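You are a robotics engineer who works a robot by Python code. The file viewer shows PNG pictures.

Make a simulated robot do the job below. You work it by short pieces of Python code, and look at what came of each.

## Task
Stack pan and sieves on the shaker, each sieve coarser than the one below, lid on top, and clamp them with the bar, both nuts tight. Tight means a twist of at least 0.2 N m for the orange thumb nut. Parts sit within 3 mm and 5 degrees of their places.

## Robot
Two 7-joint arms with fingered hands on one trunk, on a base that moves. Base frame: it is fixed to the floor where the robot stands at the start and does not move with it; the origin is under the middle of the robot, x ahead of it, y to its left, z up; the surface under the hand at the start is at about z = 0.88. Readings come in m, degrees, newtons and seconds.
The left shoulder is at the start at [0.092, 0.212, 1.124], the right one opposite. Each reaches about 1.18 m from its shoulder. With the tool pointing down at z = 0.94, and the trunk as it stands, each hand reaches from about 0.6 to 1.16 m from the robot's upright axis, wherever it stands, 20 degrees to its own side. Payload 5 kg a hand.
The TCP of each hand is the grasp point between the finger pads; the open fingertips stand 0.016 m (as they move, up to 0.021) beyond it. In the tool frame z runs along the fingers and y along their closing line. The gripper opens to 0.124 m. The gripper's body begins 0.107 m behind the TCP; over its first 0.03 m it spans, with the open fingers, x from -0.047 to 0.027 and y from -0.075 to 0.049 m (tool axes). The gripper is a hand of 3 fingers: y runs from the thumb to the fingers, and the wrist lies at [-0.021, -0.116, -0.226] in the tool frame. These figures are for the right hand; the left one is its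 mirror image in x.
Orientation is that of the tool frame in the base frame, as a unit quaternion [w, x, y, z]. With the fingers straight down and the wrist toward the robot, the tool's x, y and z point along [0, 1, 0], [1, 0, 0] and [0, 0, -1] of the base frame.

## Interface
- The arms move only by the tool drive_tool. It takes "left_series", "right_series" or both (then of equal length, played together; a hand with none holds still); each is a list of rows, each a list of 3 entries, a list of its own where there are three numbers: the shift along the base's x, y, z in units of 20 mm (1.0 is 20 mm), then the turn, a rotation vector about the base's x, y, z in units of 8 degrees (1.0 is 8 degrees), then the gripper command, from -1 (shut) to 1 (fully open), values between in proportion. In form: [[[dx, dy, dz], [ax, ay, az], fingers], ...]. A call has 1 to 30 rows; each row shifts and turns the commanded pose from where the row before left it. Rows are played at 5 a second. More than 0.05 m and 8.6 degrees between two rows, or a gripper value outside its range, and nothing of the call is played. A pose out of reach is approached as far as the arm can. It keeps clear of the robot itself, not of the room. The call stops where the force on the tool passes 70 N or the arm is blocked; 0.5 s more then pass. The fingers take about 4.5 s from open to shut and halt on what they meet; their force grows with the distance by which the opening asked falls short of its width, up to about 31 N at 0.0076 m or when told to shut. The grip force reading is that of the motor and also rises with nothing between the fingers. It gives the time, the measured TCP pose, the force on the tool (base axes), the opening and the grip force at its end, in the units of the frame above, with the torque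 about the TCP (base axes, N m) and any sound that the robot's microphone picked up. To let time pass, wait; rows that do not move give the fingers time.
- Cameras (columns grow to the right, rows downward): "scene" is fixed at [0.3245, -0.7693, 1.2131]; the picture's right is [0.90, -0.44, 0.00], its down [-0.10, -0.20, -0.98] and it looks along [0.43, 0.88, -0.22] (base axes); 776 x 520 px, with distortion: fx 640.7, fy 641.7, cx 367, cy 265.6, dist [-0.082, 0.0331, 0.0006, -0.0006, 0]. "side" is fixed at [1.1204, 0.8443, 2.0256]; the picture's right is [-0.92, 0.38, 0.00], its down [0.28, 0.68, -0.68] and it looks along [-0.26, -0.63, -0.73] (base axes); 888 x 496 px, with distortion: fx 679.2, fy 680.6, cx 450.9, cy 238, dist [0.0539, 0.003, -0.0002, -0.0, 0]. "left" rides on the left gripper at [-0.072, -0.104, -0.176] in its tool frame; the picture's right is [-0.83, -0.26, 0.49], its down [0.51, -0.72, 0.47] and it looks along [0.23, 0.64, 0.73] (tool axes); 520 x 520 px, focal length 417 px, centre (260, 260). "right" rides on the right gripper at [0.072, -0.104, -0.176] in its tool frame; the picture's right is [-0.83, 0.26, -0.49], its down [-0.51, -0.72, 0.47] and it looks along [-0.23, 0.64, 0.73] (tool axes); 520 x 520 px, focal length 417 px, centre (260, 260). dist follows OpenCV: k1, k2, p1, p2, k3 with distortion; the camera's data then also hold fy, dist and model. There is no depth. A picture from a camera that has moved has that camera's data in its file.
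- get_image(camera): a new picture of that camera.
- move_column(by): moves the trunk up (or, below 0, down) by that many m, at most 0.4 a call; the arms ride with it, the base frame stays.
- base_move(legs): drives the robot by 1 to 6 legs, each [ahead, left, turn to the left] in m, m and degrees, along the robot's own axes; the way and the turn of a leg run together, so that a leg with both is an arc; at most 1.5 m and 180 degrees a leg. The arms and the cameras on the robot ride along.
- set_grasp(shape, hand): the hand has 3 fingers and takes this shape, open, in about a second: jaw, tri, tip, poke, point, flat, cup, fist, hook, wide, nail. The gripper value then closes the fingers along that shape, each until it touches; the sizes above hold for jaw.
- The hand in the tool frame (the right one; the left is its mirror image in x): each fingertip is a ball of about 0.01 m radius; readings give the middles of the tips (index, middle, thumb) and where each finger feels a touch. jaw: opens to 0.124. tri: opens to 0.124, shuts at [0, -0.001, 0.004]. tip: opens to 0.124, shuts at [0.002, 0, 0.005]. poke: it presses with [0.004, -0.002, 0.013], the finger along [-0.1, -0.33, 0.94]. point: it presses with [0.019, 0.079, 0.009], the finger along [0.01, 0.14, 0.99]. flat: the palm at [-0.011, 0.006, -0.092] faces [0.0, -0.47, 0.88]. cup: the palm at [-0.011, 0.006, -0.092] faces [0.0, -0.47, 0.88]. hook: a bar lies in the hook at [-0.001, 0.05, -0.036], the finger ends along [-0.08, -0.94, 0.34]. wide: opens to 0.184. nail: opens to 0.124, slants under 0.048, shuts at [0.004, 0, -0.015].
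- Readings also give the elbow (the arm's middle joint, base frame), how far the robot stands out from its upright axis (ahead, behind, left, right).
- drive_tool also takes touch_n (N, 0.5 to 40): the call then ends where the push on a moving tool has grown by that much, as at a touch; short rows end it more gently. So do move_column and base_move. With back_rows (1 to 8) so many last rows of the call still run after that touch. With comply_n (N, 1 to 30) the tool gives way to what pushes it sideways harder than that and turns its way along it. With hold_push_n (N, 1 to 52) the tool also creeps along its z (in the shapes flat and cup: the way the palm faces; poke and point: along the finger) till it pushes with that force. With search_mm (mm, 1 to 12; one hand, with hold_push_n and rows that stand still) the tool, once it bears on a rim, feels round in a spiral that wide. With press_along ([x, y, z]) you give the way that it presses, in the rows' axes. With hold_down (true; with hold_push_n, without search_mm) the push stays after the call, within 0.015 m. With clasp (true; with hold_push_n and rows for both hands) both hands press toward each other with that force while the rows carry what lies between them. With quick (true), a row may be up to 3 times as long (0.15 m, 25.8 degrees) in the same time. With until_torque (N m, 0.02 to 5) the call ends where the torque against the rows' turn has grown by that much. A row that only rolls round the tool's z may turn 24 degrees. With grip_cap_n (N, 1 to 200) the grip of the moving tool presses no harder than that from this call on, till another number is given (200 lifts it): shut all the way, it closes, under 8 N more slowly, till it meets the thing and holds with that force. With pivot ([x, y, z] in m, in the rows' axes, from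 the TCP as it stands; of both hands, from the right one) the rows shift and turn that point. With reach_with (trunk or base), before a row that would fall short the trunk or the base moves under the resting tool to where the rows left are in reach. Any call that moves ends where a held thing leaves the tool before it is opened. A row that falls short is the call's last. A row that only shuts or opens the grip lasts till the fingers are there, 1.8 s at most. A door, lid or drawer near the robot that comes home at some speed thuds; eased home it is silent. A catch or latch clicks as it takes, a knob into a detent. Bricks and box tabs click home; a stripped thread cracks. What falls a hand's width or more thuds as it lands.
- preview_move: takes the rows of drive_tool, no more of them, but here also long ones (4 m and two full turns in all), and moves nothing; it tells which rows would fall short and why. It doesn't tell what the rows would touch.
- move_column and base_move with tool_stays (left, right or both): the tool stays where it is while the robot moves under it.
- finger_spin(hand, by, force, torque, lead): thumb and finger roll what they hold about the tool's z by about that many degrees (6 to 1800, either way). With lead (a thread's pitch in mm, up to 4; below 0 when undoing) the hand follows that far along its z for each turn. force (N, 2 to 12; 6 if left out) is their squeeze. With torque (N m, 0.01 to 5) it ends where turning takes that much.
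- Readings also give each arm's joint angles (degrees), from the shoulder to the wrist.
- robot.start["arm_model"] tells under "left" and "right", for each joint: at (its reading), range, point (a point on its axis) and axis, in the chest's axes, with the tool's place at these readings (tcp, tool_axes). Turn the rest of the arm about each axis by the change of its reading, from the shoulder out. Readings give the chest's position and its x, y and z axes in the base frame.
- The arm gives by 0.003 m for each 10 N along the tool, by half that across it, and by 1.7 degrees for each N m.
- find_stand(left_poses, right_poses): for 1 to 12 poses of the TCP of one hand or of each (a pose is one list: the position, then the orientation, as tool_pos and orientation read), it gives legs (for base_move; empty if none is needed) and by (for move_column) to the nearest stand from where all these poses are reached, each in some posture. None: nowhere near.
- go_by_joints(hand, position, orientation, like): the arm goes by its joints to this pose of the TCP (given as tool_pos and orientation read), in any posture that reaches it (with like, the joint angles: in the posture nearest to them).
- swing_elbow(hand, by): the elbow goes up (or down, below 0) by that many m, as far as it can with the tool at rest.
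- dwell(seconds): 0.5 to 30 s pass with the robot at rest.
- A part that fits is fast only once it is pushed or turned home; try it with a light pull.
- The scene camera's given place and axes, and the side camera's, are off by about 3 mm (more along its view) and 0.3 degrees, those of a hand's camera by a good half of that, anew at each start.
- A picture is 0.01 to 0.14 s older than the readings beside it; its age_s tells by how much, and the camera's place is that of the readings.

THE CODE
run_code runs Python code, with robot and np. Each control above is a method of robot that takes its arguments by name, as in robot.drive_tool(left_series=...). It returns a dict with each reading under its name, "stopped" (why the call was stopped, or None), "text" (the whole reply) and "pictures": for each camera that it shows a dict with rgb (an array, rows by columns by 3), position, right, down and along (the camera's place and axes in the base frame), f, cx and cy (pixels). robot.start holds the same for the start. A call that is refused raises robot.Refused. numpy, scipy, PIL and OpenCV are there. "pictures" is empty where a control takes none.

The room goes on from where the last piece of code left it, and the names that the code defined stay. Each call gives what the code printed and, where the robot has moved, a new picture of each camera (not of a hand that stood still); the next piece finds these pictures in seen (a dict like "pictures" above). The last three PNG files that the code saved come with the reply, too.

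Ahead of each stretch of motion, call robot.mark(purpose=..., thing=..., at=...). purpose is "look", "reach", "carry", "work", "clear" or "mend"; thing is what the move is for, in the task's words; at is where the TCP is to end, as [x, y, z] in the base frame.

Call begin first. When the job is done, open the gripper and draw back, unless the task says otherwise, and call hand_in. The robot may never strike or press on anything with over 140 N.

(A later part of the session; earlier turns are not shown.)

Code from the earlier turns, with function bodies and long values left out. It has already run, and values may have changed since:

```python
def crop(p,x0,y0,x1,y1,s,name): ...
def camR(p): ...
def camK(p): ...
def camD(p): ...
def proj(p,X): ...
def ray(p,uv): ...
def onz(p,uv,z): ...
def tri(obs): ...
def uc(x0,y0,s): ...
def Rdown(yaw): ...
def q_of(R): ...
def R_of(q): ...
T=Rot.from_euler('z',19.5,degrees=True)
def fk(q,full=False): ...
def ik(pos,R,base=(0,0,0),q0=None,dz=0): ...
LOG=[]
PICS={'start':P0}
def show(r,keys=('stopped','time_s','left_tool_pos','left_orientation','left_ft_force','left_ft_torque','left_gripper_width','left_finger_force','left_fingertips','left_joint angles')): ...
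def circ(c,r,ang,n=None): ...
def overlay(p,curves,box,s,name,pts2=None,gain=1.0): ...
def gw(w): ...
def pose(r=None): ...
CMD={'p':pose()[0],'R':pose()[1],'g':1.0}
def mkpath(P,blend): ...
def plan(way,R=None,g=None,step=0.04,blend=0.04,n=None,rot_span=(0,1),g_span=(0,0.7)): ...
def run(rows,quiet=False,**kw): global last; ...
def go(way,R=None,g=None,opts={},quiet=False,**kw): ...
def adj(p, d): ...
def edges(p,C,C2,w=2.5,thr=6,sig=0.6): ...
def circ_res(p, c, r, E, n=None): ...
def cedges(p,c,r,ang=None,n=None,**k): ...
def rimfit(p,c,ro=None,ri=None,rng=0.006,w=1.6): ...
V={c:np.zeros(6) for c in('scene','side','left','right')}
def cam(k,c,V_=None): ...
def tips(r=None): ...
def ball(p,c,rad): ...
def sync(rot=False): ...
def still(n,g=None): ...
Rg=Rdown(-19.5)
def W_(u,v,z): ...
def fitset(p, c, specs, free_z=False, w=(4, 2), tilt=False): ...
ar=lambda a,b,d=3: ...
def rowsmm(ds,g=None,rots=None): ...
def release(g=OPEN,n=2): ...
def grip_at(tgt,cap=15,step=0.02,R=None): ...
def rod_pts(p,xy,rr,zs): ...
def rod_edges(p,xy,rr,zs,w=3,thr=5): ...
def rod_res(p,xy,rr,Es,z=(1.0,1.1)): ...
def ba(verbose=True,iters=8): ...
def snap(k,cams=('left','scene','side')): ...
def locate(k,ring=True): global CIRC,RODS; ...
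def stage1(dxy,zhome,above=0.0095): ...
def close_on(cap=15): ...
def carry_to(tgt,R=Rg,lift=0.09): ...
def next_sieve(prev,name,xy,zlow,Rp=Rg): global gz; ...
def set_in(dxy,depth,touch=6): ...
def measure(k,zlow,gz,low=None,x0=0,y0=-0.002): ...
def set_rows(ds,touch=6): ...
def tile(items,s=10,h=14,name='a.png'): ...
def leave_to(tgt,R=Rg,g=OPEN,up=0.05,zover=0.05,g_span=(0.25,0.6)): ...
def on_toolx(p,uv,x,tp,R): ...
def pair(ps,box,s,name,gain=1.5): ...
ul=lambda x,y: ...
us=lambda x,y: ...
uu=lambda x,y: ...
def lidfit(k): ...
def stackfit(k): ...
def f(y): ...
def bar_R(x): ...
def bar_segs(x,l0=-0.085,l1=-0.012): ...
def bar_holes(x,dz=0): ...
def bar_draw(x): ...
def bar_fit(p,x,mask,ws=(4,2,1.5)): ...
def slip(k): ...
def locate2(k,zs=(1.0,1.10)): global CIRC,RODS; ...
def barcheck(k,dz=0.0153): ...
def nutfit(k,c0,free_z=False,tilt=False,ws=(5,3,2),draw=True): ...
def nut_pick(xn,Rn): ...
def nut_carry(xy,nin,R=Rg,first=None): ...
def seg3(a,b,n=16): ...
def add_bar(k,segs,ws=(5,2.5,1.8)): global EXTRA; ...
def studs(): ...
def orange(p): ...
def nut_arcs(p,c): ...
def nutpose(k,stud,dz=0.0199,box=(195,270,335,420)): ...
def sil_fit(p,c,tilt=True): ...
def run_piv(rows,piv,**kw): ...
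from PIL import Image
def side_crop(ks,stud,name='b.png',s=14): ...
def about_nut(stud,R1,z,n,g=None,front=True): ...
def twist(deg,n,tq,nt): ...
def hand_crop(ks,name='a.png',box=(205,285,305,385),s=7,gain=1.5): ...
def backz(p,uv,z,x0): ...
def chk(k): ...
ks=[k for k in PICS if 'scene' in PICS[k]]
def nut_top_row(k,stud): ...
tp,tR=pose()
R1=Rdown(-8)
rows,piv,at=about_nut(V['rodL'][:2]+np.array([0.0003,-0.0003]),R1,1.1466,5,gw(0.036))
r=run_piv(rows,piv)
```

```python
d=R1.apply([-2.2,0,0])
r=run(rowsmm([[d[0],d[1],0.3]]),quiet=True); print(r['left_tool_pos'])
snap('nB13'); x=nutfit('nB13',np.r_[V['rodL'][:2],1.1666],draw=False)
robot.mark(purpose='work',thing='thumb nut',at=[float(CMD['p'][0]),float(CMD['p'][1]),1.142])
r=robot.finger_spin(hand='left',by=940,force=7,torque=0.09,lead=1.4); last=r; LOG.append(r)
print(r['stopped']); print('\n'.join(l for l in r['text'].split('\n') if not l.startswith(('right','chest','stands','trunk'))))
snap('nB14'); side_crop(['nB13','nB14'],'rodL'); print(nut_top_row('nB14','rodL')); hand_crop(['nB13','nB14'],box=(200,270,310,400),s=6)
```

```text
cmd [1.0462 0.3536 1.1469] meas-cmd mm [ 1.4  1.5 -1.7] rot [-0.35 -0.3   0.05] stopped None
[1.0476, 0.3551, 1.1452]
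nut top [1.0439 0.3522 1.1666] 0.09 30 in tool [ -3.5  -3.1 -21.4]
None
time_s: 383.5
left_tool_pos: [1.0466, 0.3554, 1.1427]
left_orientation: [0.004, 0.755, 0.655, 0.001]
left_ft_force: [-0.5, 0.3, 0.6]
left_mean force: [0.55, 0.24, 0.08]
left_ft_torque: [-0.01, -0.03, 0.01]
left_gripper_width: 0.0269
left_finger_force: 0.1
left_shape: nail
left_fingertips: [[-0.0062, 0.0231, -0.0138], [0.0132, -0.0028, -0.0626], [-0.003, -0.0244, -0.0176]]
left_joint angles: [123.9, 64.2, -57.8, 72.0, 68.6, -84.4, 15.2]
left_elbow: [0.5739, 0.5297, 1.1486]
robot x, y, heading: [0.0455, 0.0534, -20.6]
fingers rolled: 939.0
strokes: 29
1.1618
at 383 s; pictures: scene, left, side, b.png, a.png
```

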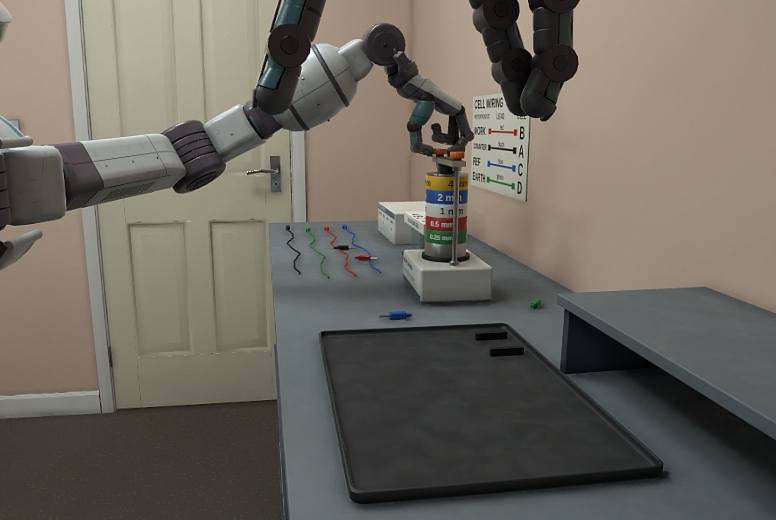

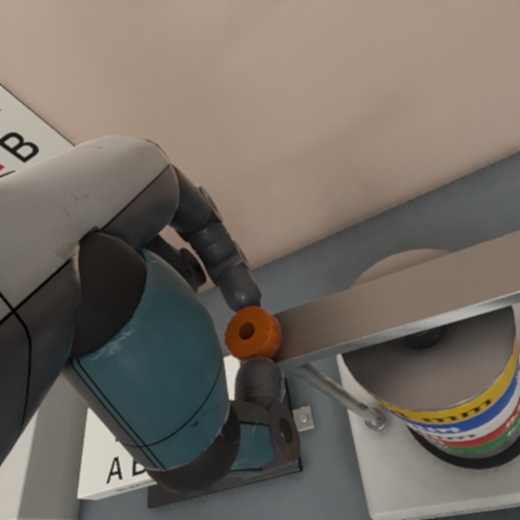

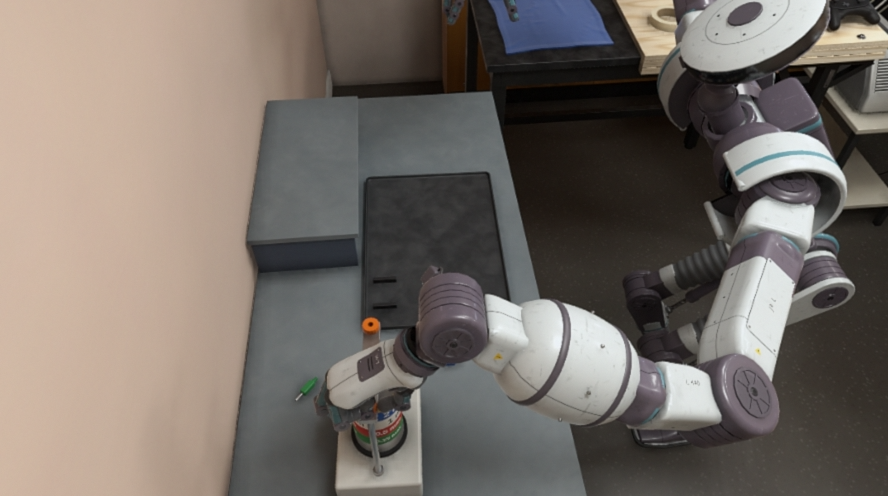

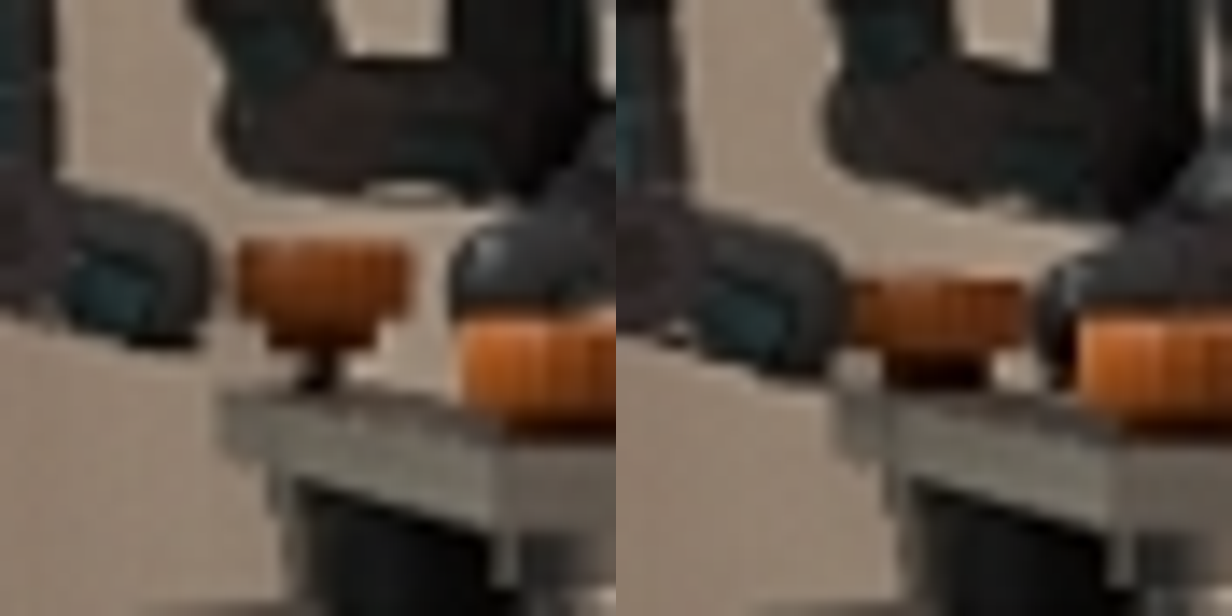

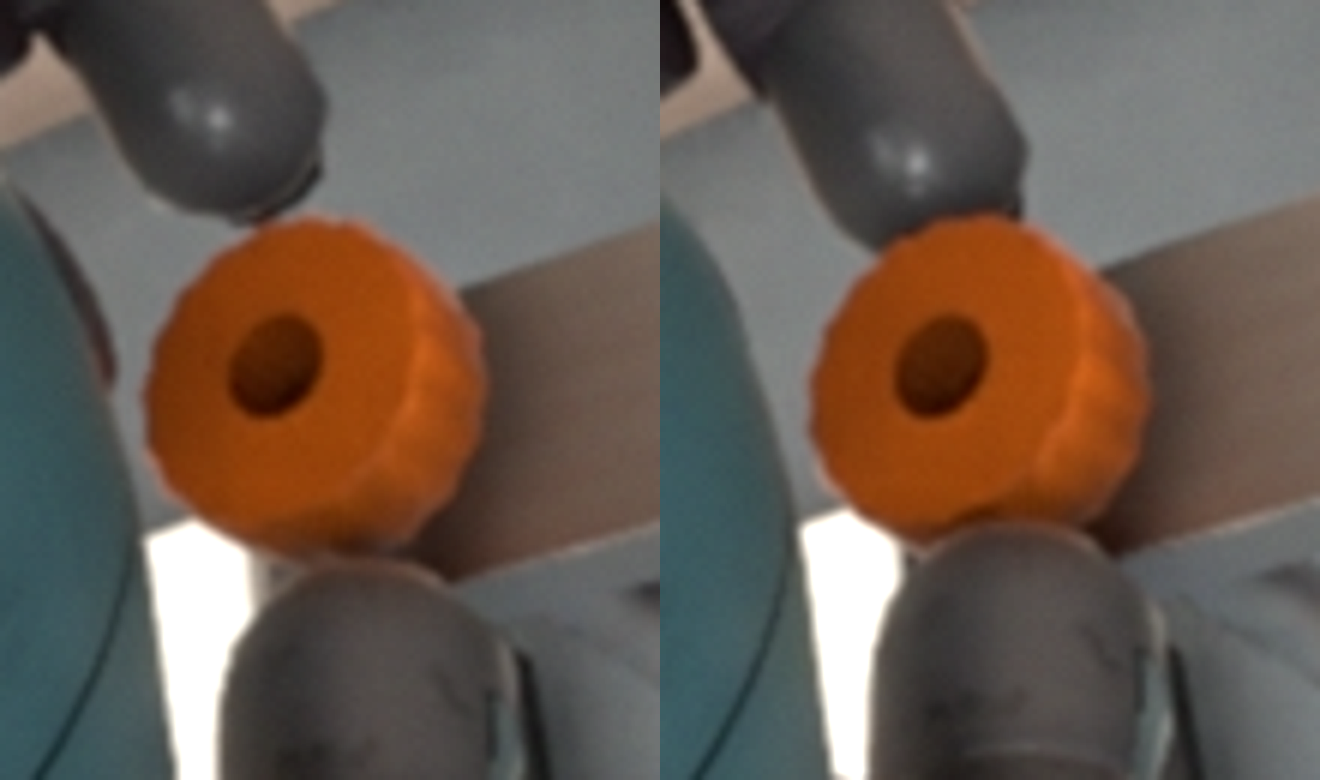

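```python
r=robot.finger_spin(hand='left',by=160,force=8,torque=0.08,lead=0.6); last=r; LOG.append(r)
print(r['stopped']); print('\n'.join(l for l in r['text'].split('\n') if not l.startswith(('right','chest','stands','trunk'))))
snap('nB15'); side_crop(['nB14','nB15'],'rodL'); print(nut_top_row('nB15','rodL')); hand_crop(['nA15','nB15'],box=(200,270,310,400),s=6)
x=nutfit('nB15',np.r_[V['rodL'][:2],1.1618],draw=False)
```

```text
the twist at the wrist rose to the torque asked for
time_s: 394.6
left_tool_pos: [1.0467, 0.3553, 1.1426]
left_orientation: [0.004, 0.755, 0.656, 0.001]
left_ft_force: [0.0, 0.1, -0.2]
left_mean force: [-0.25, 0.2, -0.01]
left_ft_torque: [0.01, 0.01, -0.02]
left_gripper_width: 0.0249
left_finger_force: 0.0
left_shape: nail
left_fingertips: [[-0.0108, 0.0214, -0.0144], [0.0129, -0.0036, -0.0602], [0.0032, -0.0231, -0.0156]]
left_joint angles: [123.9, 64.2, -57.8, 72.0, 68.6, -84.4, 15.2]
left_elbow: [0.5725, 0.5265, 1.1494]
robot x, y, heading: [0.0455, 0.0534, -20.6]
fingers rolled: 133.0
strokes: 4
stopped: the twist at the wrist rose to the torque asked for
1.1612
nut top [1.0422 0.3527 1.1618] 0.06 30 in tool [ -3.3  -4.  -19.2]
at 395 s; pictures: scene, side, b.png, a.png
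```

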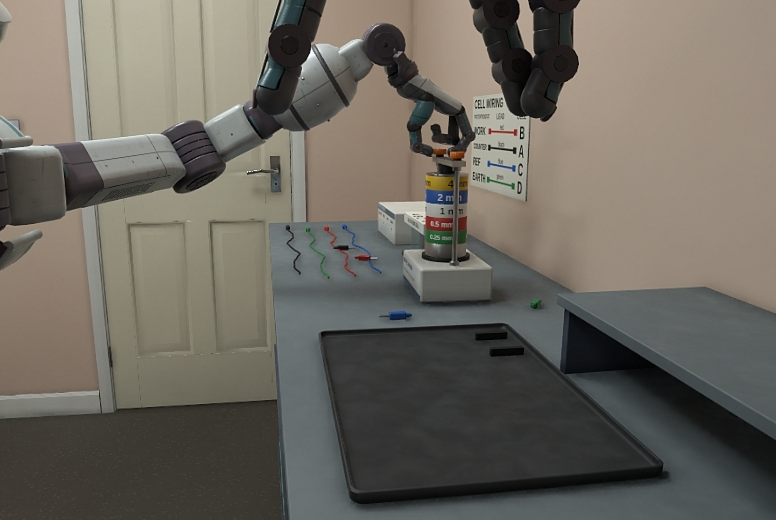

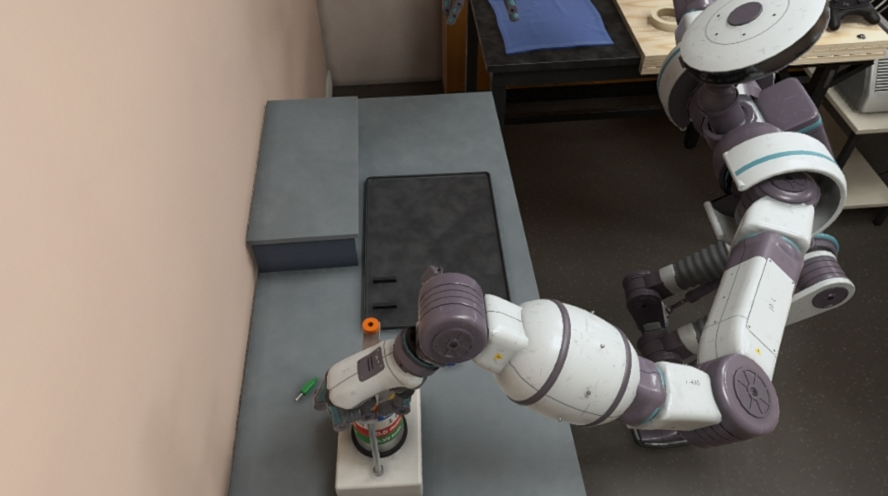

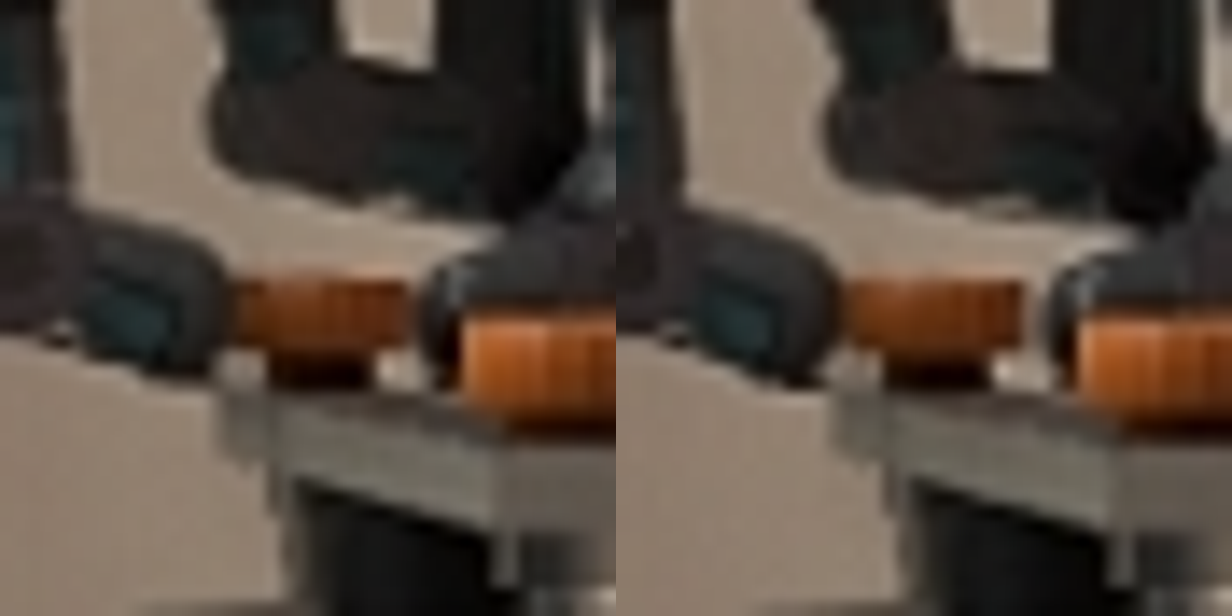

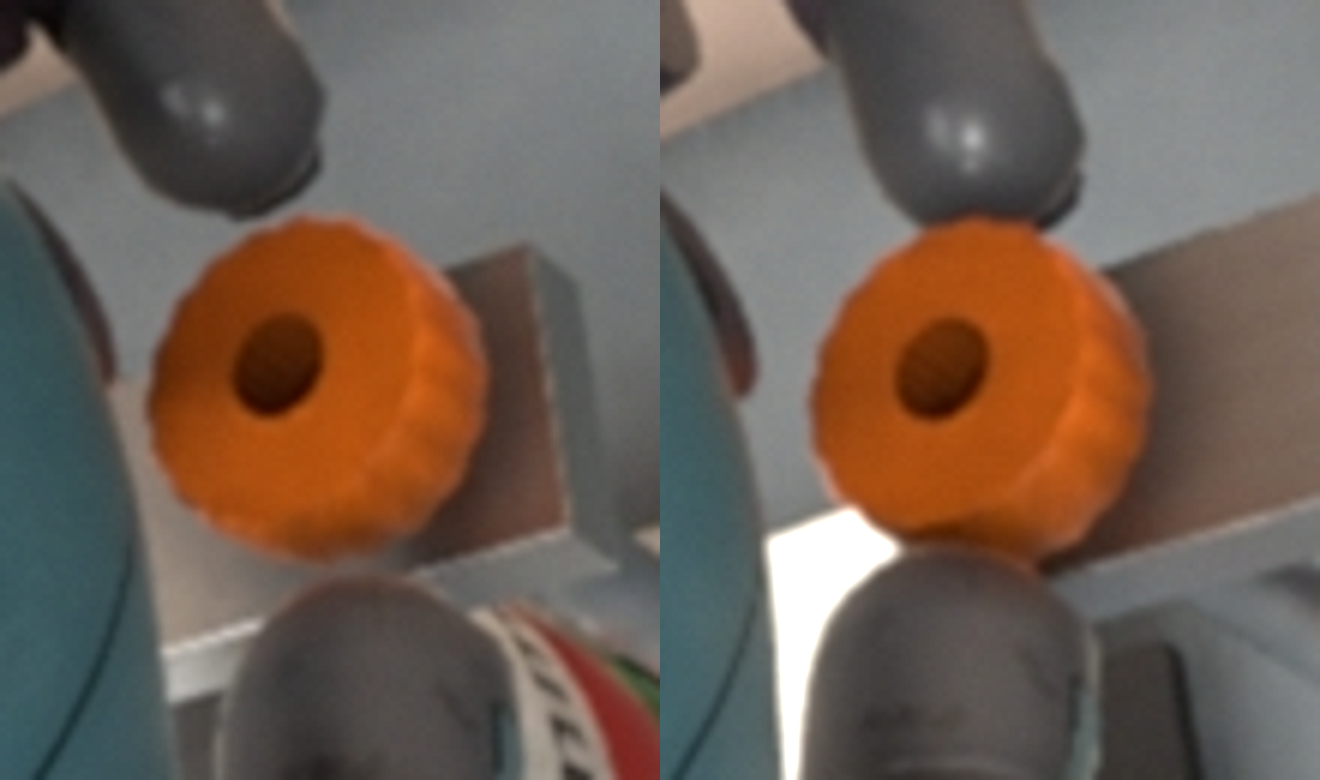

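```python
sync(); 
r=run(still(1,gw(0.032))+still(2,-1),grip_cap_n=28)
snap('nB16'); side_crop(['nB15','nB16'],'rodL'); hand_crop(['nA16','nB16'],box=(200,270,310,400),s=6)
```

```text
time_s: 396.3
left_tool_pos: [1.0466, 0.3572, 1.1405]
left_orientation: [0.004, 0.755, 0.656, 0.001]
left_ft_force: [-1.3, 2.2, -0.4]
left_mean force: [-0.29, 0.72, -0.17]
left_ft_torque: [-0.03, -0.03, 0.0]
left_gripper_width: 0.0188
left_finger_force: 27.8
left_shape: nail
left_fingertips: [[-0.0052, 0.0171, -0.015], [0.0133, -0.0037, -0.0664], [-0.0017, -0.0204, -0.0171]]
left_touch: [[-0.006, 0.0112, -0.0154], -, [-0.0046, -0.0137, -0.0161]]
left_joint angles: [123.8, 64.3, -57.8, 72.1, 68.6, -84.3, 15.3]
left_elbow: [0.5725, 0.5265, 1.1494]
left joints allow a turn about the tool's z of: [70.0, -120.0]
robot x, y, heading: [0.0455, 0.0534, -20.6]
cmd [1.0467 0.3553 1.1426] meas-cmd mm [-0.1  1.9 -2.1] rot [-0.27 -0.39 -0.03] stopped None
at 396 s; pictures: scene, left, side, b.png, a.png
```

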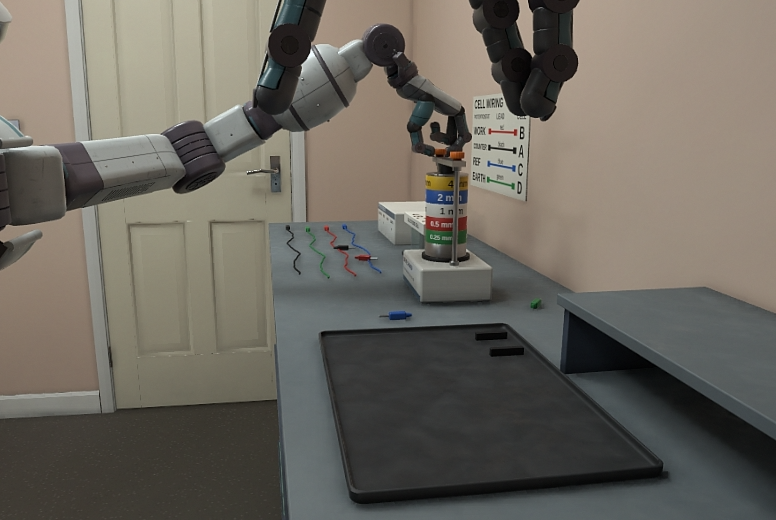

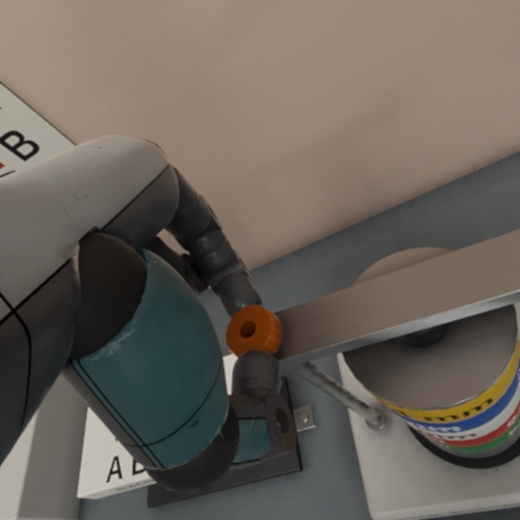

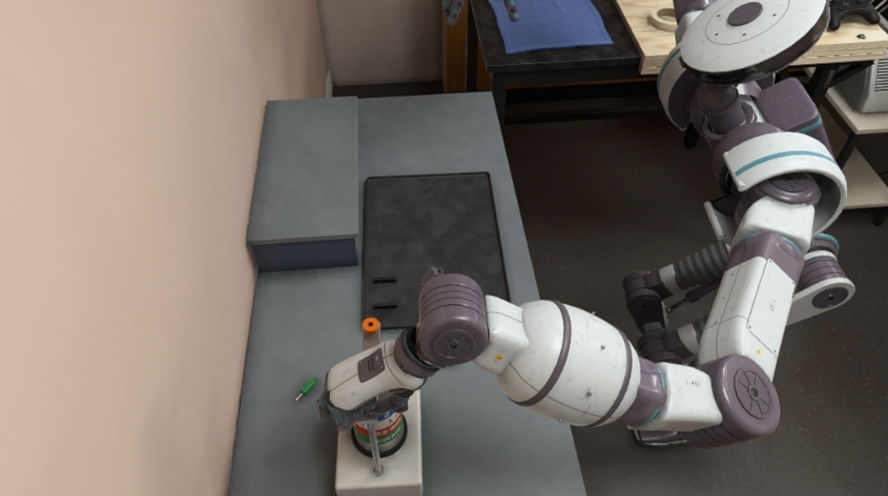

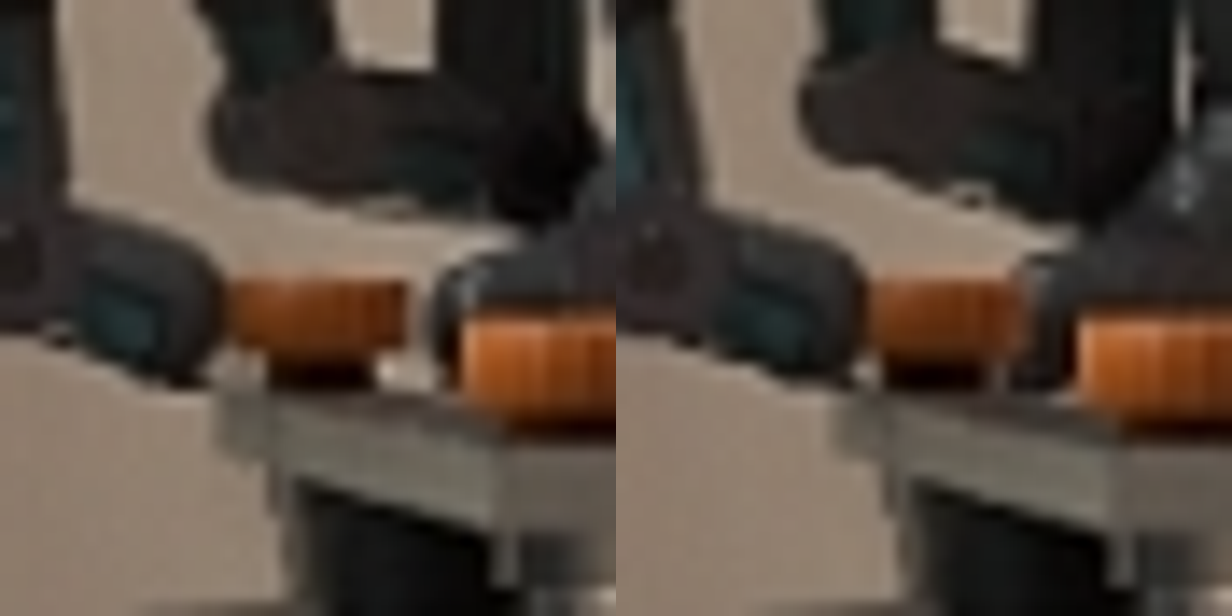

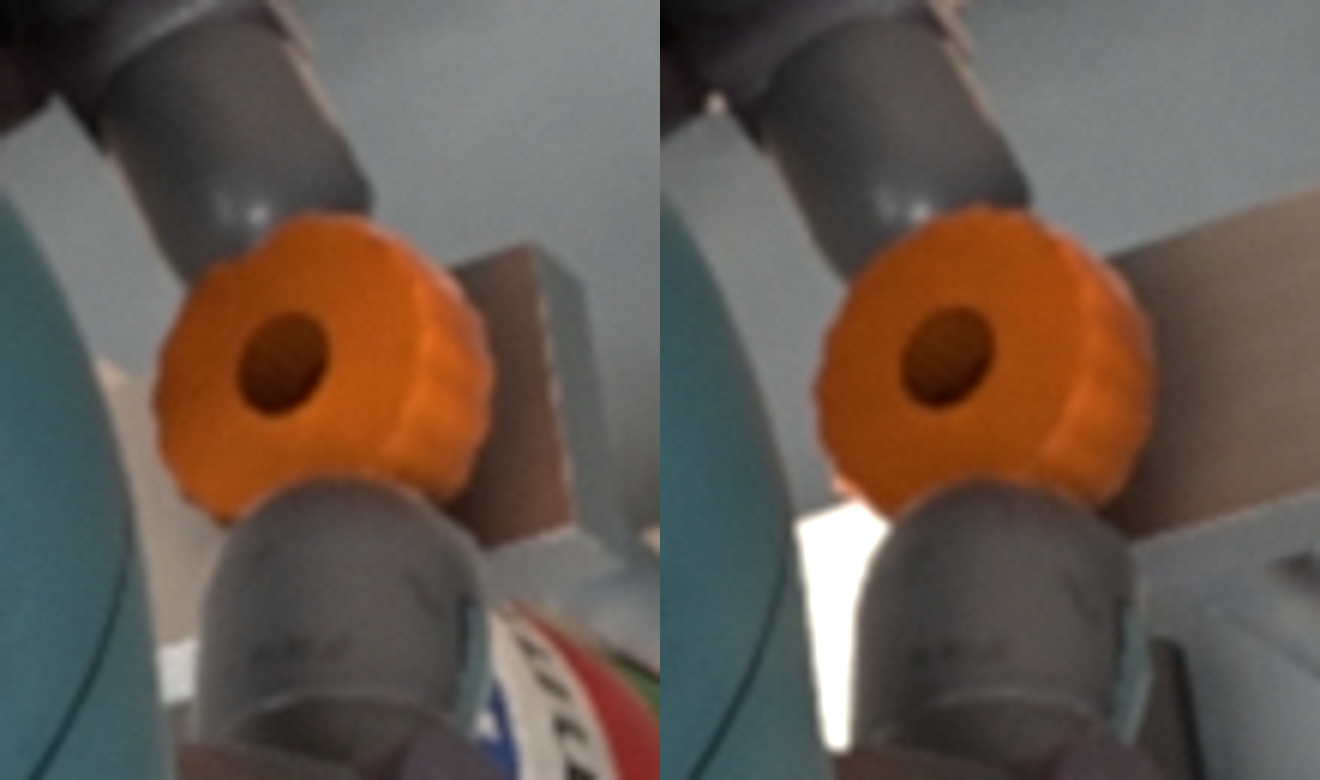

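```python
r=twist(48,18,0.33,(-0.005,-0.002))
snap('nB17'); side_crop(['nB16','nB17'],'rodL'); hand_crop(['nB16','nB17'],box=(200,270,310,400),s=6); print(nut_top_row('nB17','rodL'))
print([l for l in r['text'].split('\n') if 'sound' in l or 'heard' in l])
```

```text
time_s: 402.1
left_tool_pos: [1.0478, 0.3537, 1.1411]
left_orientation: [0.004, 0.93, 0.367, 0.0]
left_ft_force: [-4.1, -2.0, 0.4]
left_ft_torque: [-0.03, -0.12, 0.28]
left_gripper_width: 0.0178
left_finger_force: 28.1
left_shape: nail
left_fingertips: [[-0.0092, 0.0173, -0.0147], [0.013, -0.003, -0.0704], [-0.0034, -0.02, -0.017]]
left_touch: [[-0.0081, 0.0116, -0.015], -, [-0.0031, -0.0139, -0.0169]]
left_joint angles: [125.4, 59.0, -53.9, 55.2, 88.2, -88.7, -30.6]
left_elbow: [0.5975, 0.4924, 1.1542]
left joints allow a turn about the tool's z of: [30.0, -160.0]
robot x, y, heading: [0.0454, 0.0533, -20.6]
stopped in row 16 (left hand): the torque grew by the amount asked; the commanded pose is now the measured one
cmd [1.0467 0.3553 1.1426] meas-cmd mm [ 1.1 -1.6 -1.5] rot [-0.44 -0.13  9.07] stopped stopped in row 16 (left hand): the torque grew by the amount asked; the commanded pose is now the measured one
yaw -46.9 torque about nut [-0.061 -0.056  0.277]
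1.1612
[]
at 402 s; pictures: scene, left, side, b.png, a.png
```

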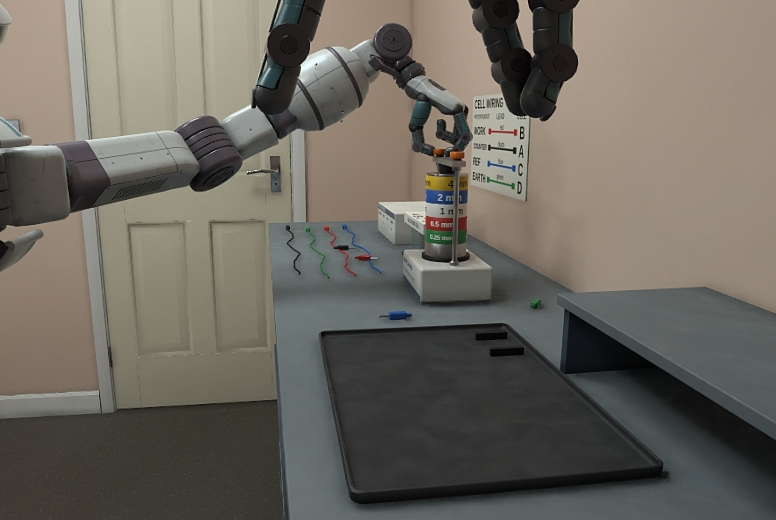

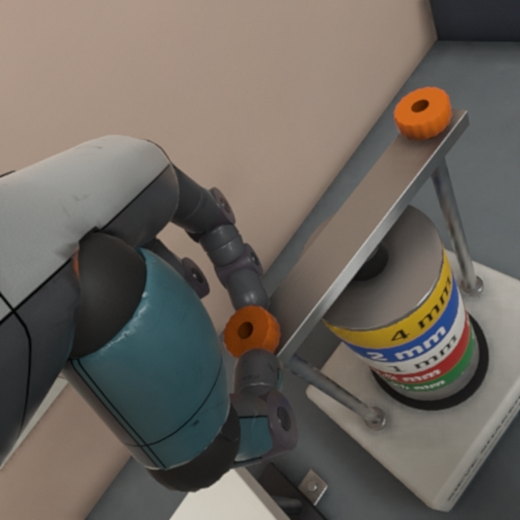

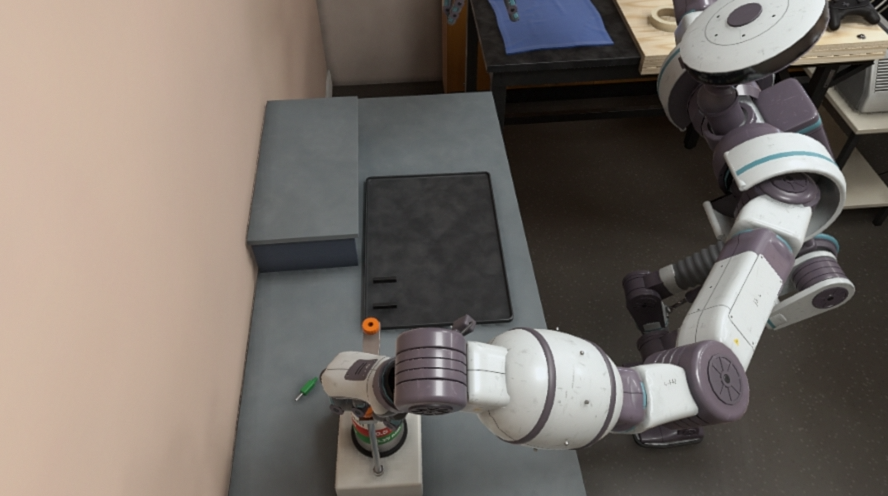

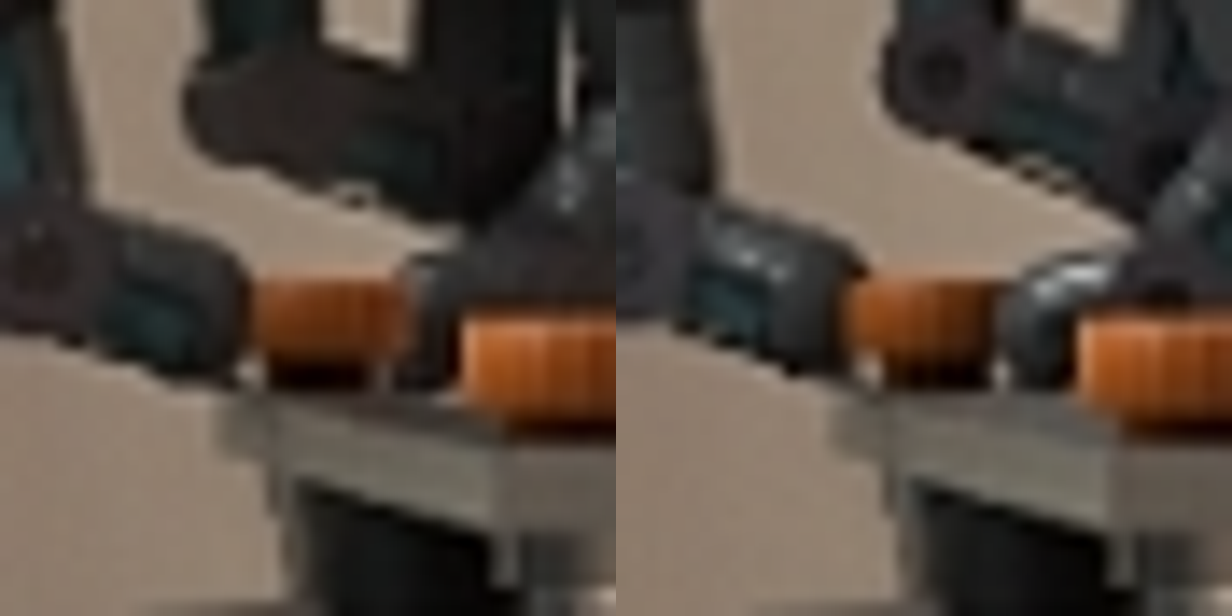

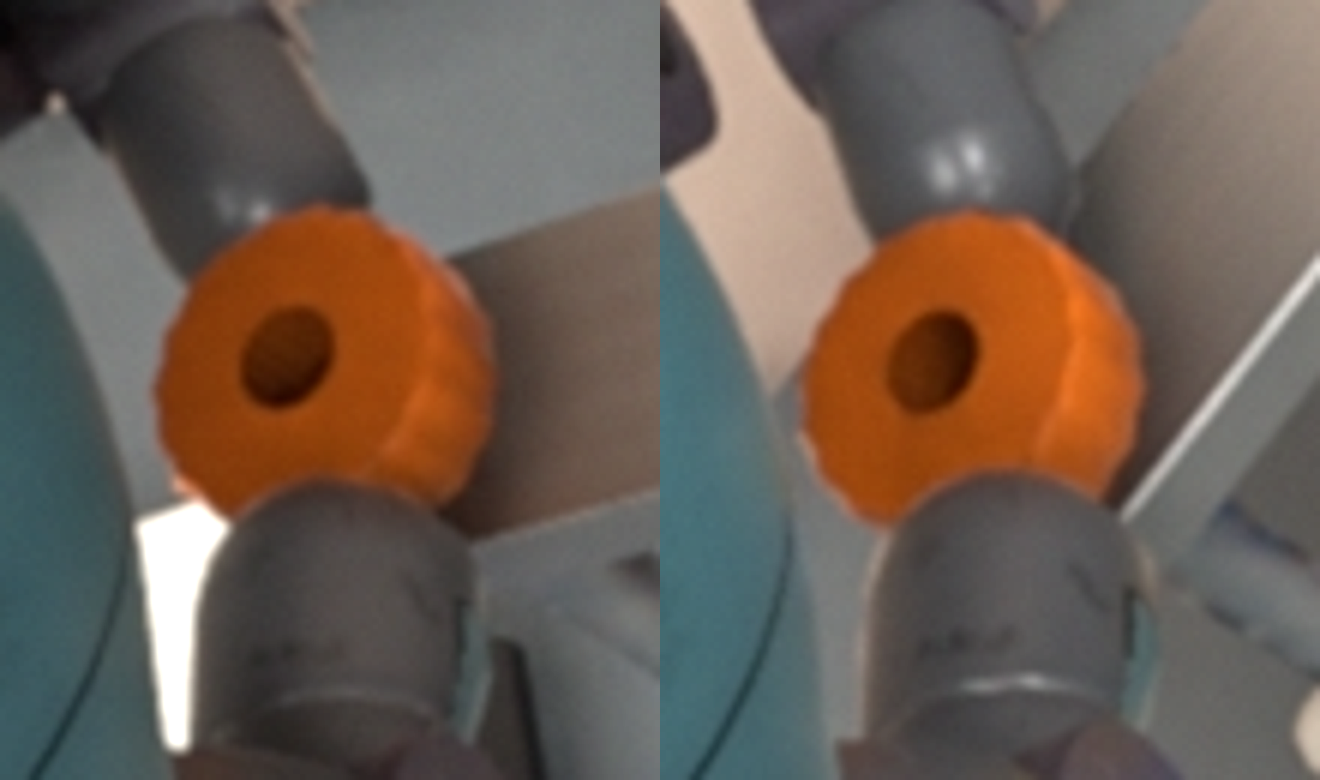

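```python
sync(rot=True); p0=CMD['p'].copy(); u0,v0,_=T.apply(p0); endp=W_(0.68,v0-0.03,1.235)
robot.mark(purpose='clear',thing='thumb nut',at=[float(a) for a in endp])
r=run(still(1,gw(0.044)),quiet=True); print(r.get('left_touch'),r['left_gripper_width'],r['left_ft_force'])
assert r.get('left_touch') is None and r['left_gripper_width']>0.038
rows=plan([p0+[0,0,0.06],endp],Rg,1.0,blend=[0.025],step=0.028,rot_span=(0.3,0.95),g_span=(0.3,0.8))[0]
t=robot.preview_move(left_series=rows)['text']; assert t.startswith('every row'),t
print(T.apply(CMD['p']+np.cumsum([np.array(a[0])*.02 for a in rows],0)).round(3))
r=run(rows+still(1,1.0))
snap('end')
ps=cam('end','scene'); Image.fromarray(ps['rgb']).crop((395,135,505,285)).resize((770,1050),Image.BICUBIC).save('a.png')
ps=cam('end','side'); Image.fromarray(ps['rgb']).crop((310,305,440,495)).resize((715,1045),Image.BICUBIC).save('b.png')
print(nut_top_row('end','rodR'),nut_top_row('end','rodL'))
```

```text
cmd [1.0478 0.3537 1.1411] meas-cmd mm [ 2.2 -0.3 -1.1] rot [ 0.07  0.15 -0.36] stopped None
None 0.0443 [0.1, -0.3, 0.1]
[[0.87  0.683 1.146]
 [0.87  0.683 1.162]
 [0.868 0.683 1.187]
 [0.845 0.679 1.205]
 [0.815 0.675 1.211]
 [0.785 0.67  1.216]
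 [0.755 0.665 1.222]
 [0.725 0.66  1.227]
 [0.7   0.656 1.231]
 [0.685 0.654 1.234]
 [0.68  0.653 1.235]]
time_s: 406.5
left_tool_pos: [0.8602, 0.3889, 1.2348]
left_orientation: [0.0, 0.82, 0.573, 0.0]
left_ft_force: [0.1, -0.1, -0.2]
left_ft_torque: [-0.01, 0.0, -0.01]
left_gripper_width: 0.1168
left_finger_force: 0.0
left_shape: nail
left_fingertips: [[-0.0005, 0.0698, 0.0036], [0.0132, -0.0031, -0.0567], [0.0, -0.0716, 0.0019]]
left_joint angles: [127.7, 78.7, -50.5, 92.8, 83.9, -96.9, 12.0]
left_elbow: [0.4792, 0.6132, 1.16]
left joints allow a turn about the tool's z of: [80.0, -50.0]
robot x, y, heading: [0.0455, 0.0533, -20.6]
cmd [0.859  0.3887 1.235 ] meas-cmd mm [ 1.2  0.2 -0.2] rot [-0.   -0.   -0.61] stopped None
1.1611 1.1607
at 407 s; pictures: scene, left, side, a.png, b.png
```

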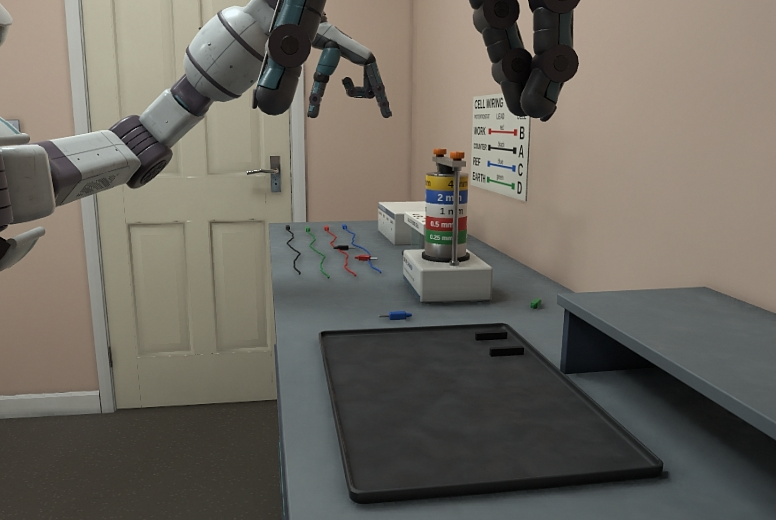

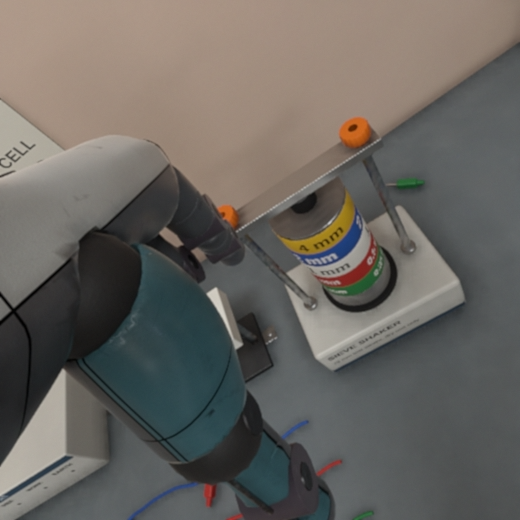

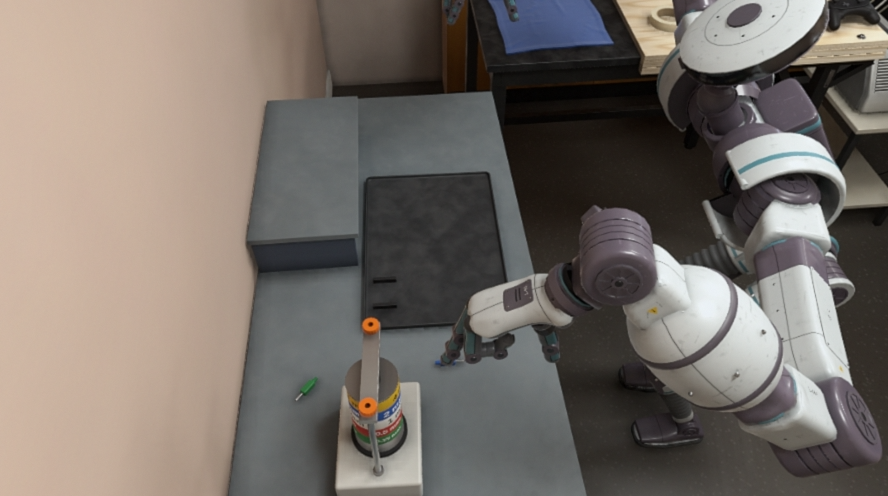

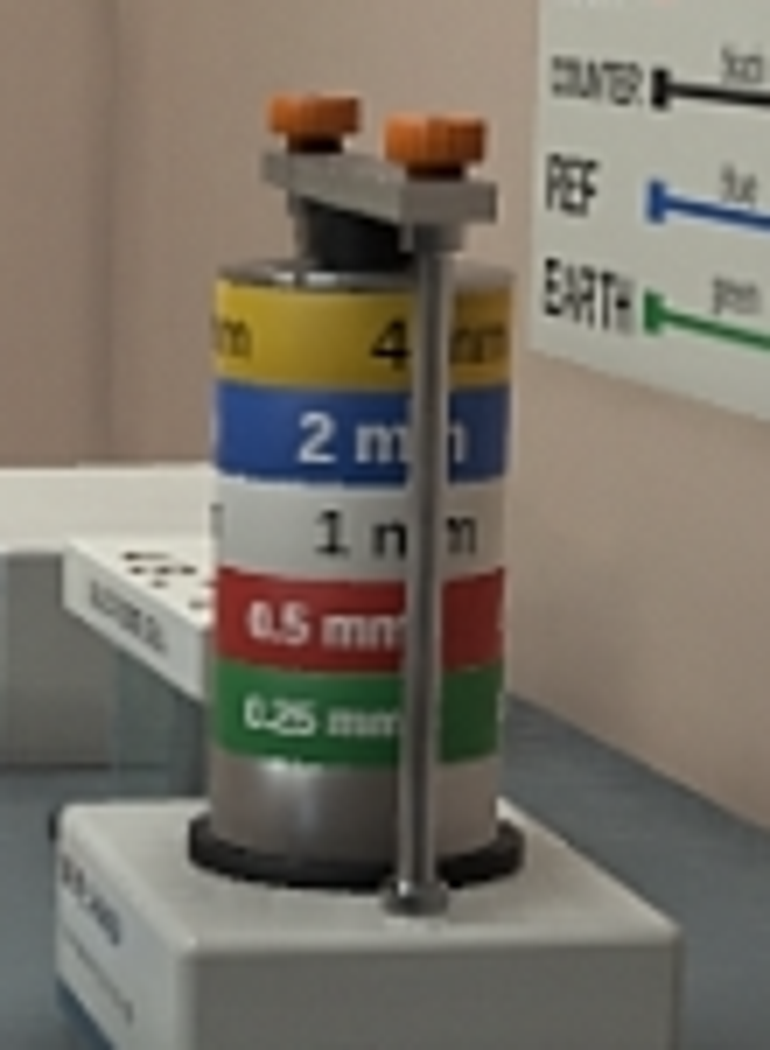

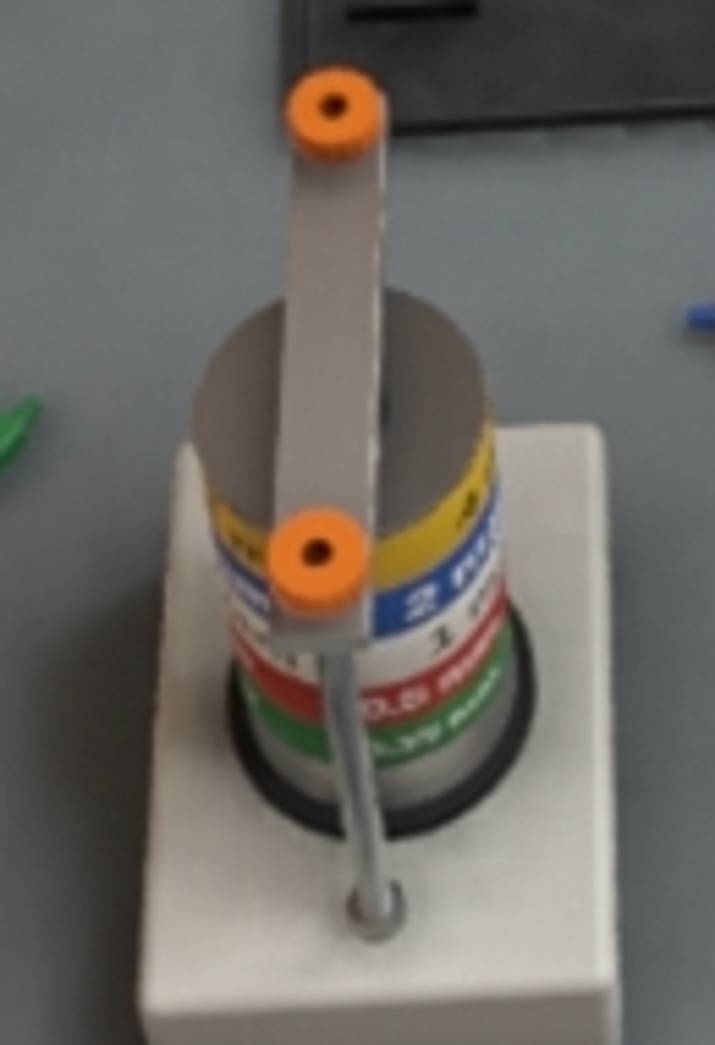

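```python
try: print(stackfit('end'))
except Exception as e: print('stackfit',e)
s0=robot.start['pictures']
Image.fromarray(np.vstack([s0['scene']['rgb'],cam('end','scene')['rgb']])).save('b.png')
Image.fromarray(np.vstack([s0['side']['rgb'],cam('end','side')['rgb']])).save('c.png')
print([ (q['time_s'],l) for q in LOG for l in q['text'].split('\n') if any(w in l.lower() for w in('sound','heard','crack','thud','click'))])
```

```text
1.088 [-1.1  4.4] 0.16 29
1.062 [-0.   3.6] 0.06 28
1.036 [-1.   3.7] 0.05 27
1.01 [-0.5  2. ] 0.18 14
0.984 [0.6 0.8] 0.24 27
None
[]
at 407 s; pictures: b.png, c.png
```

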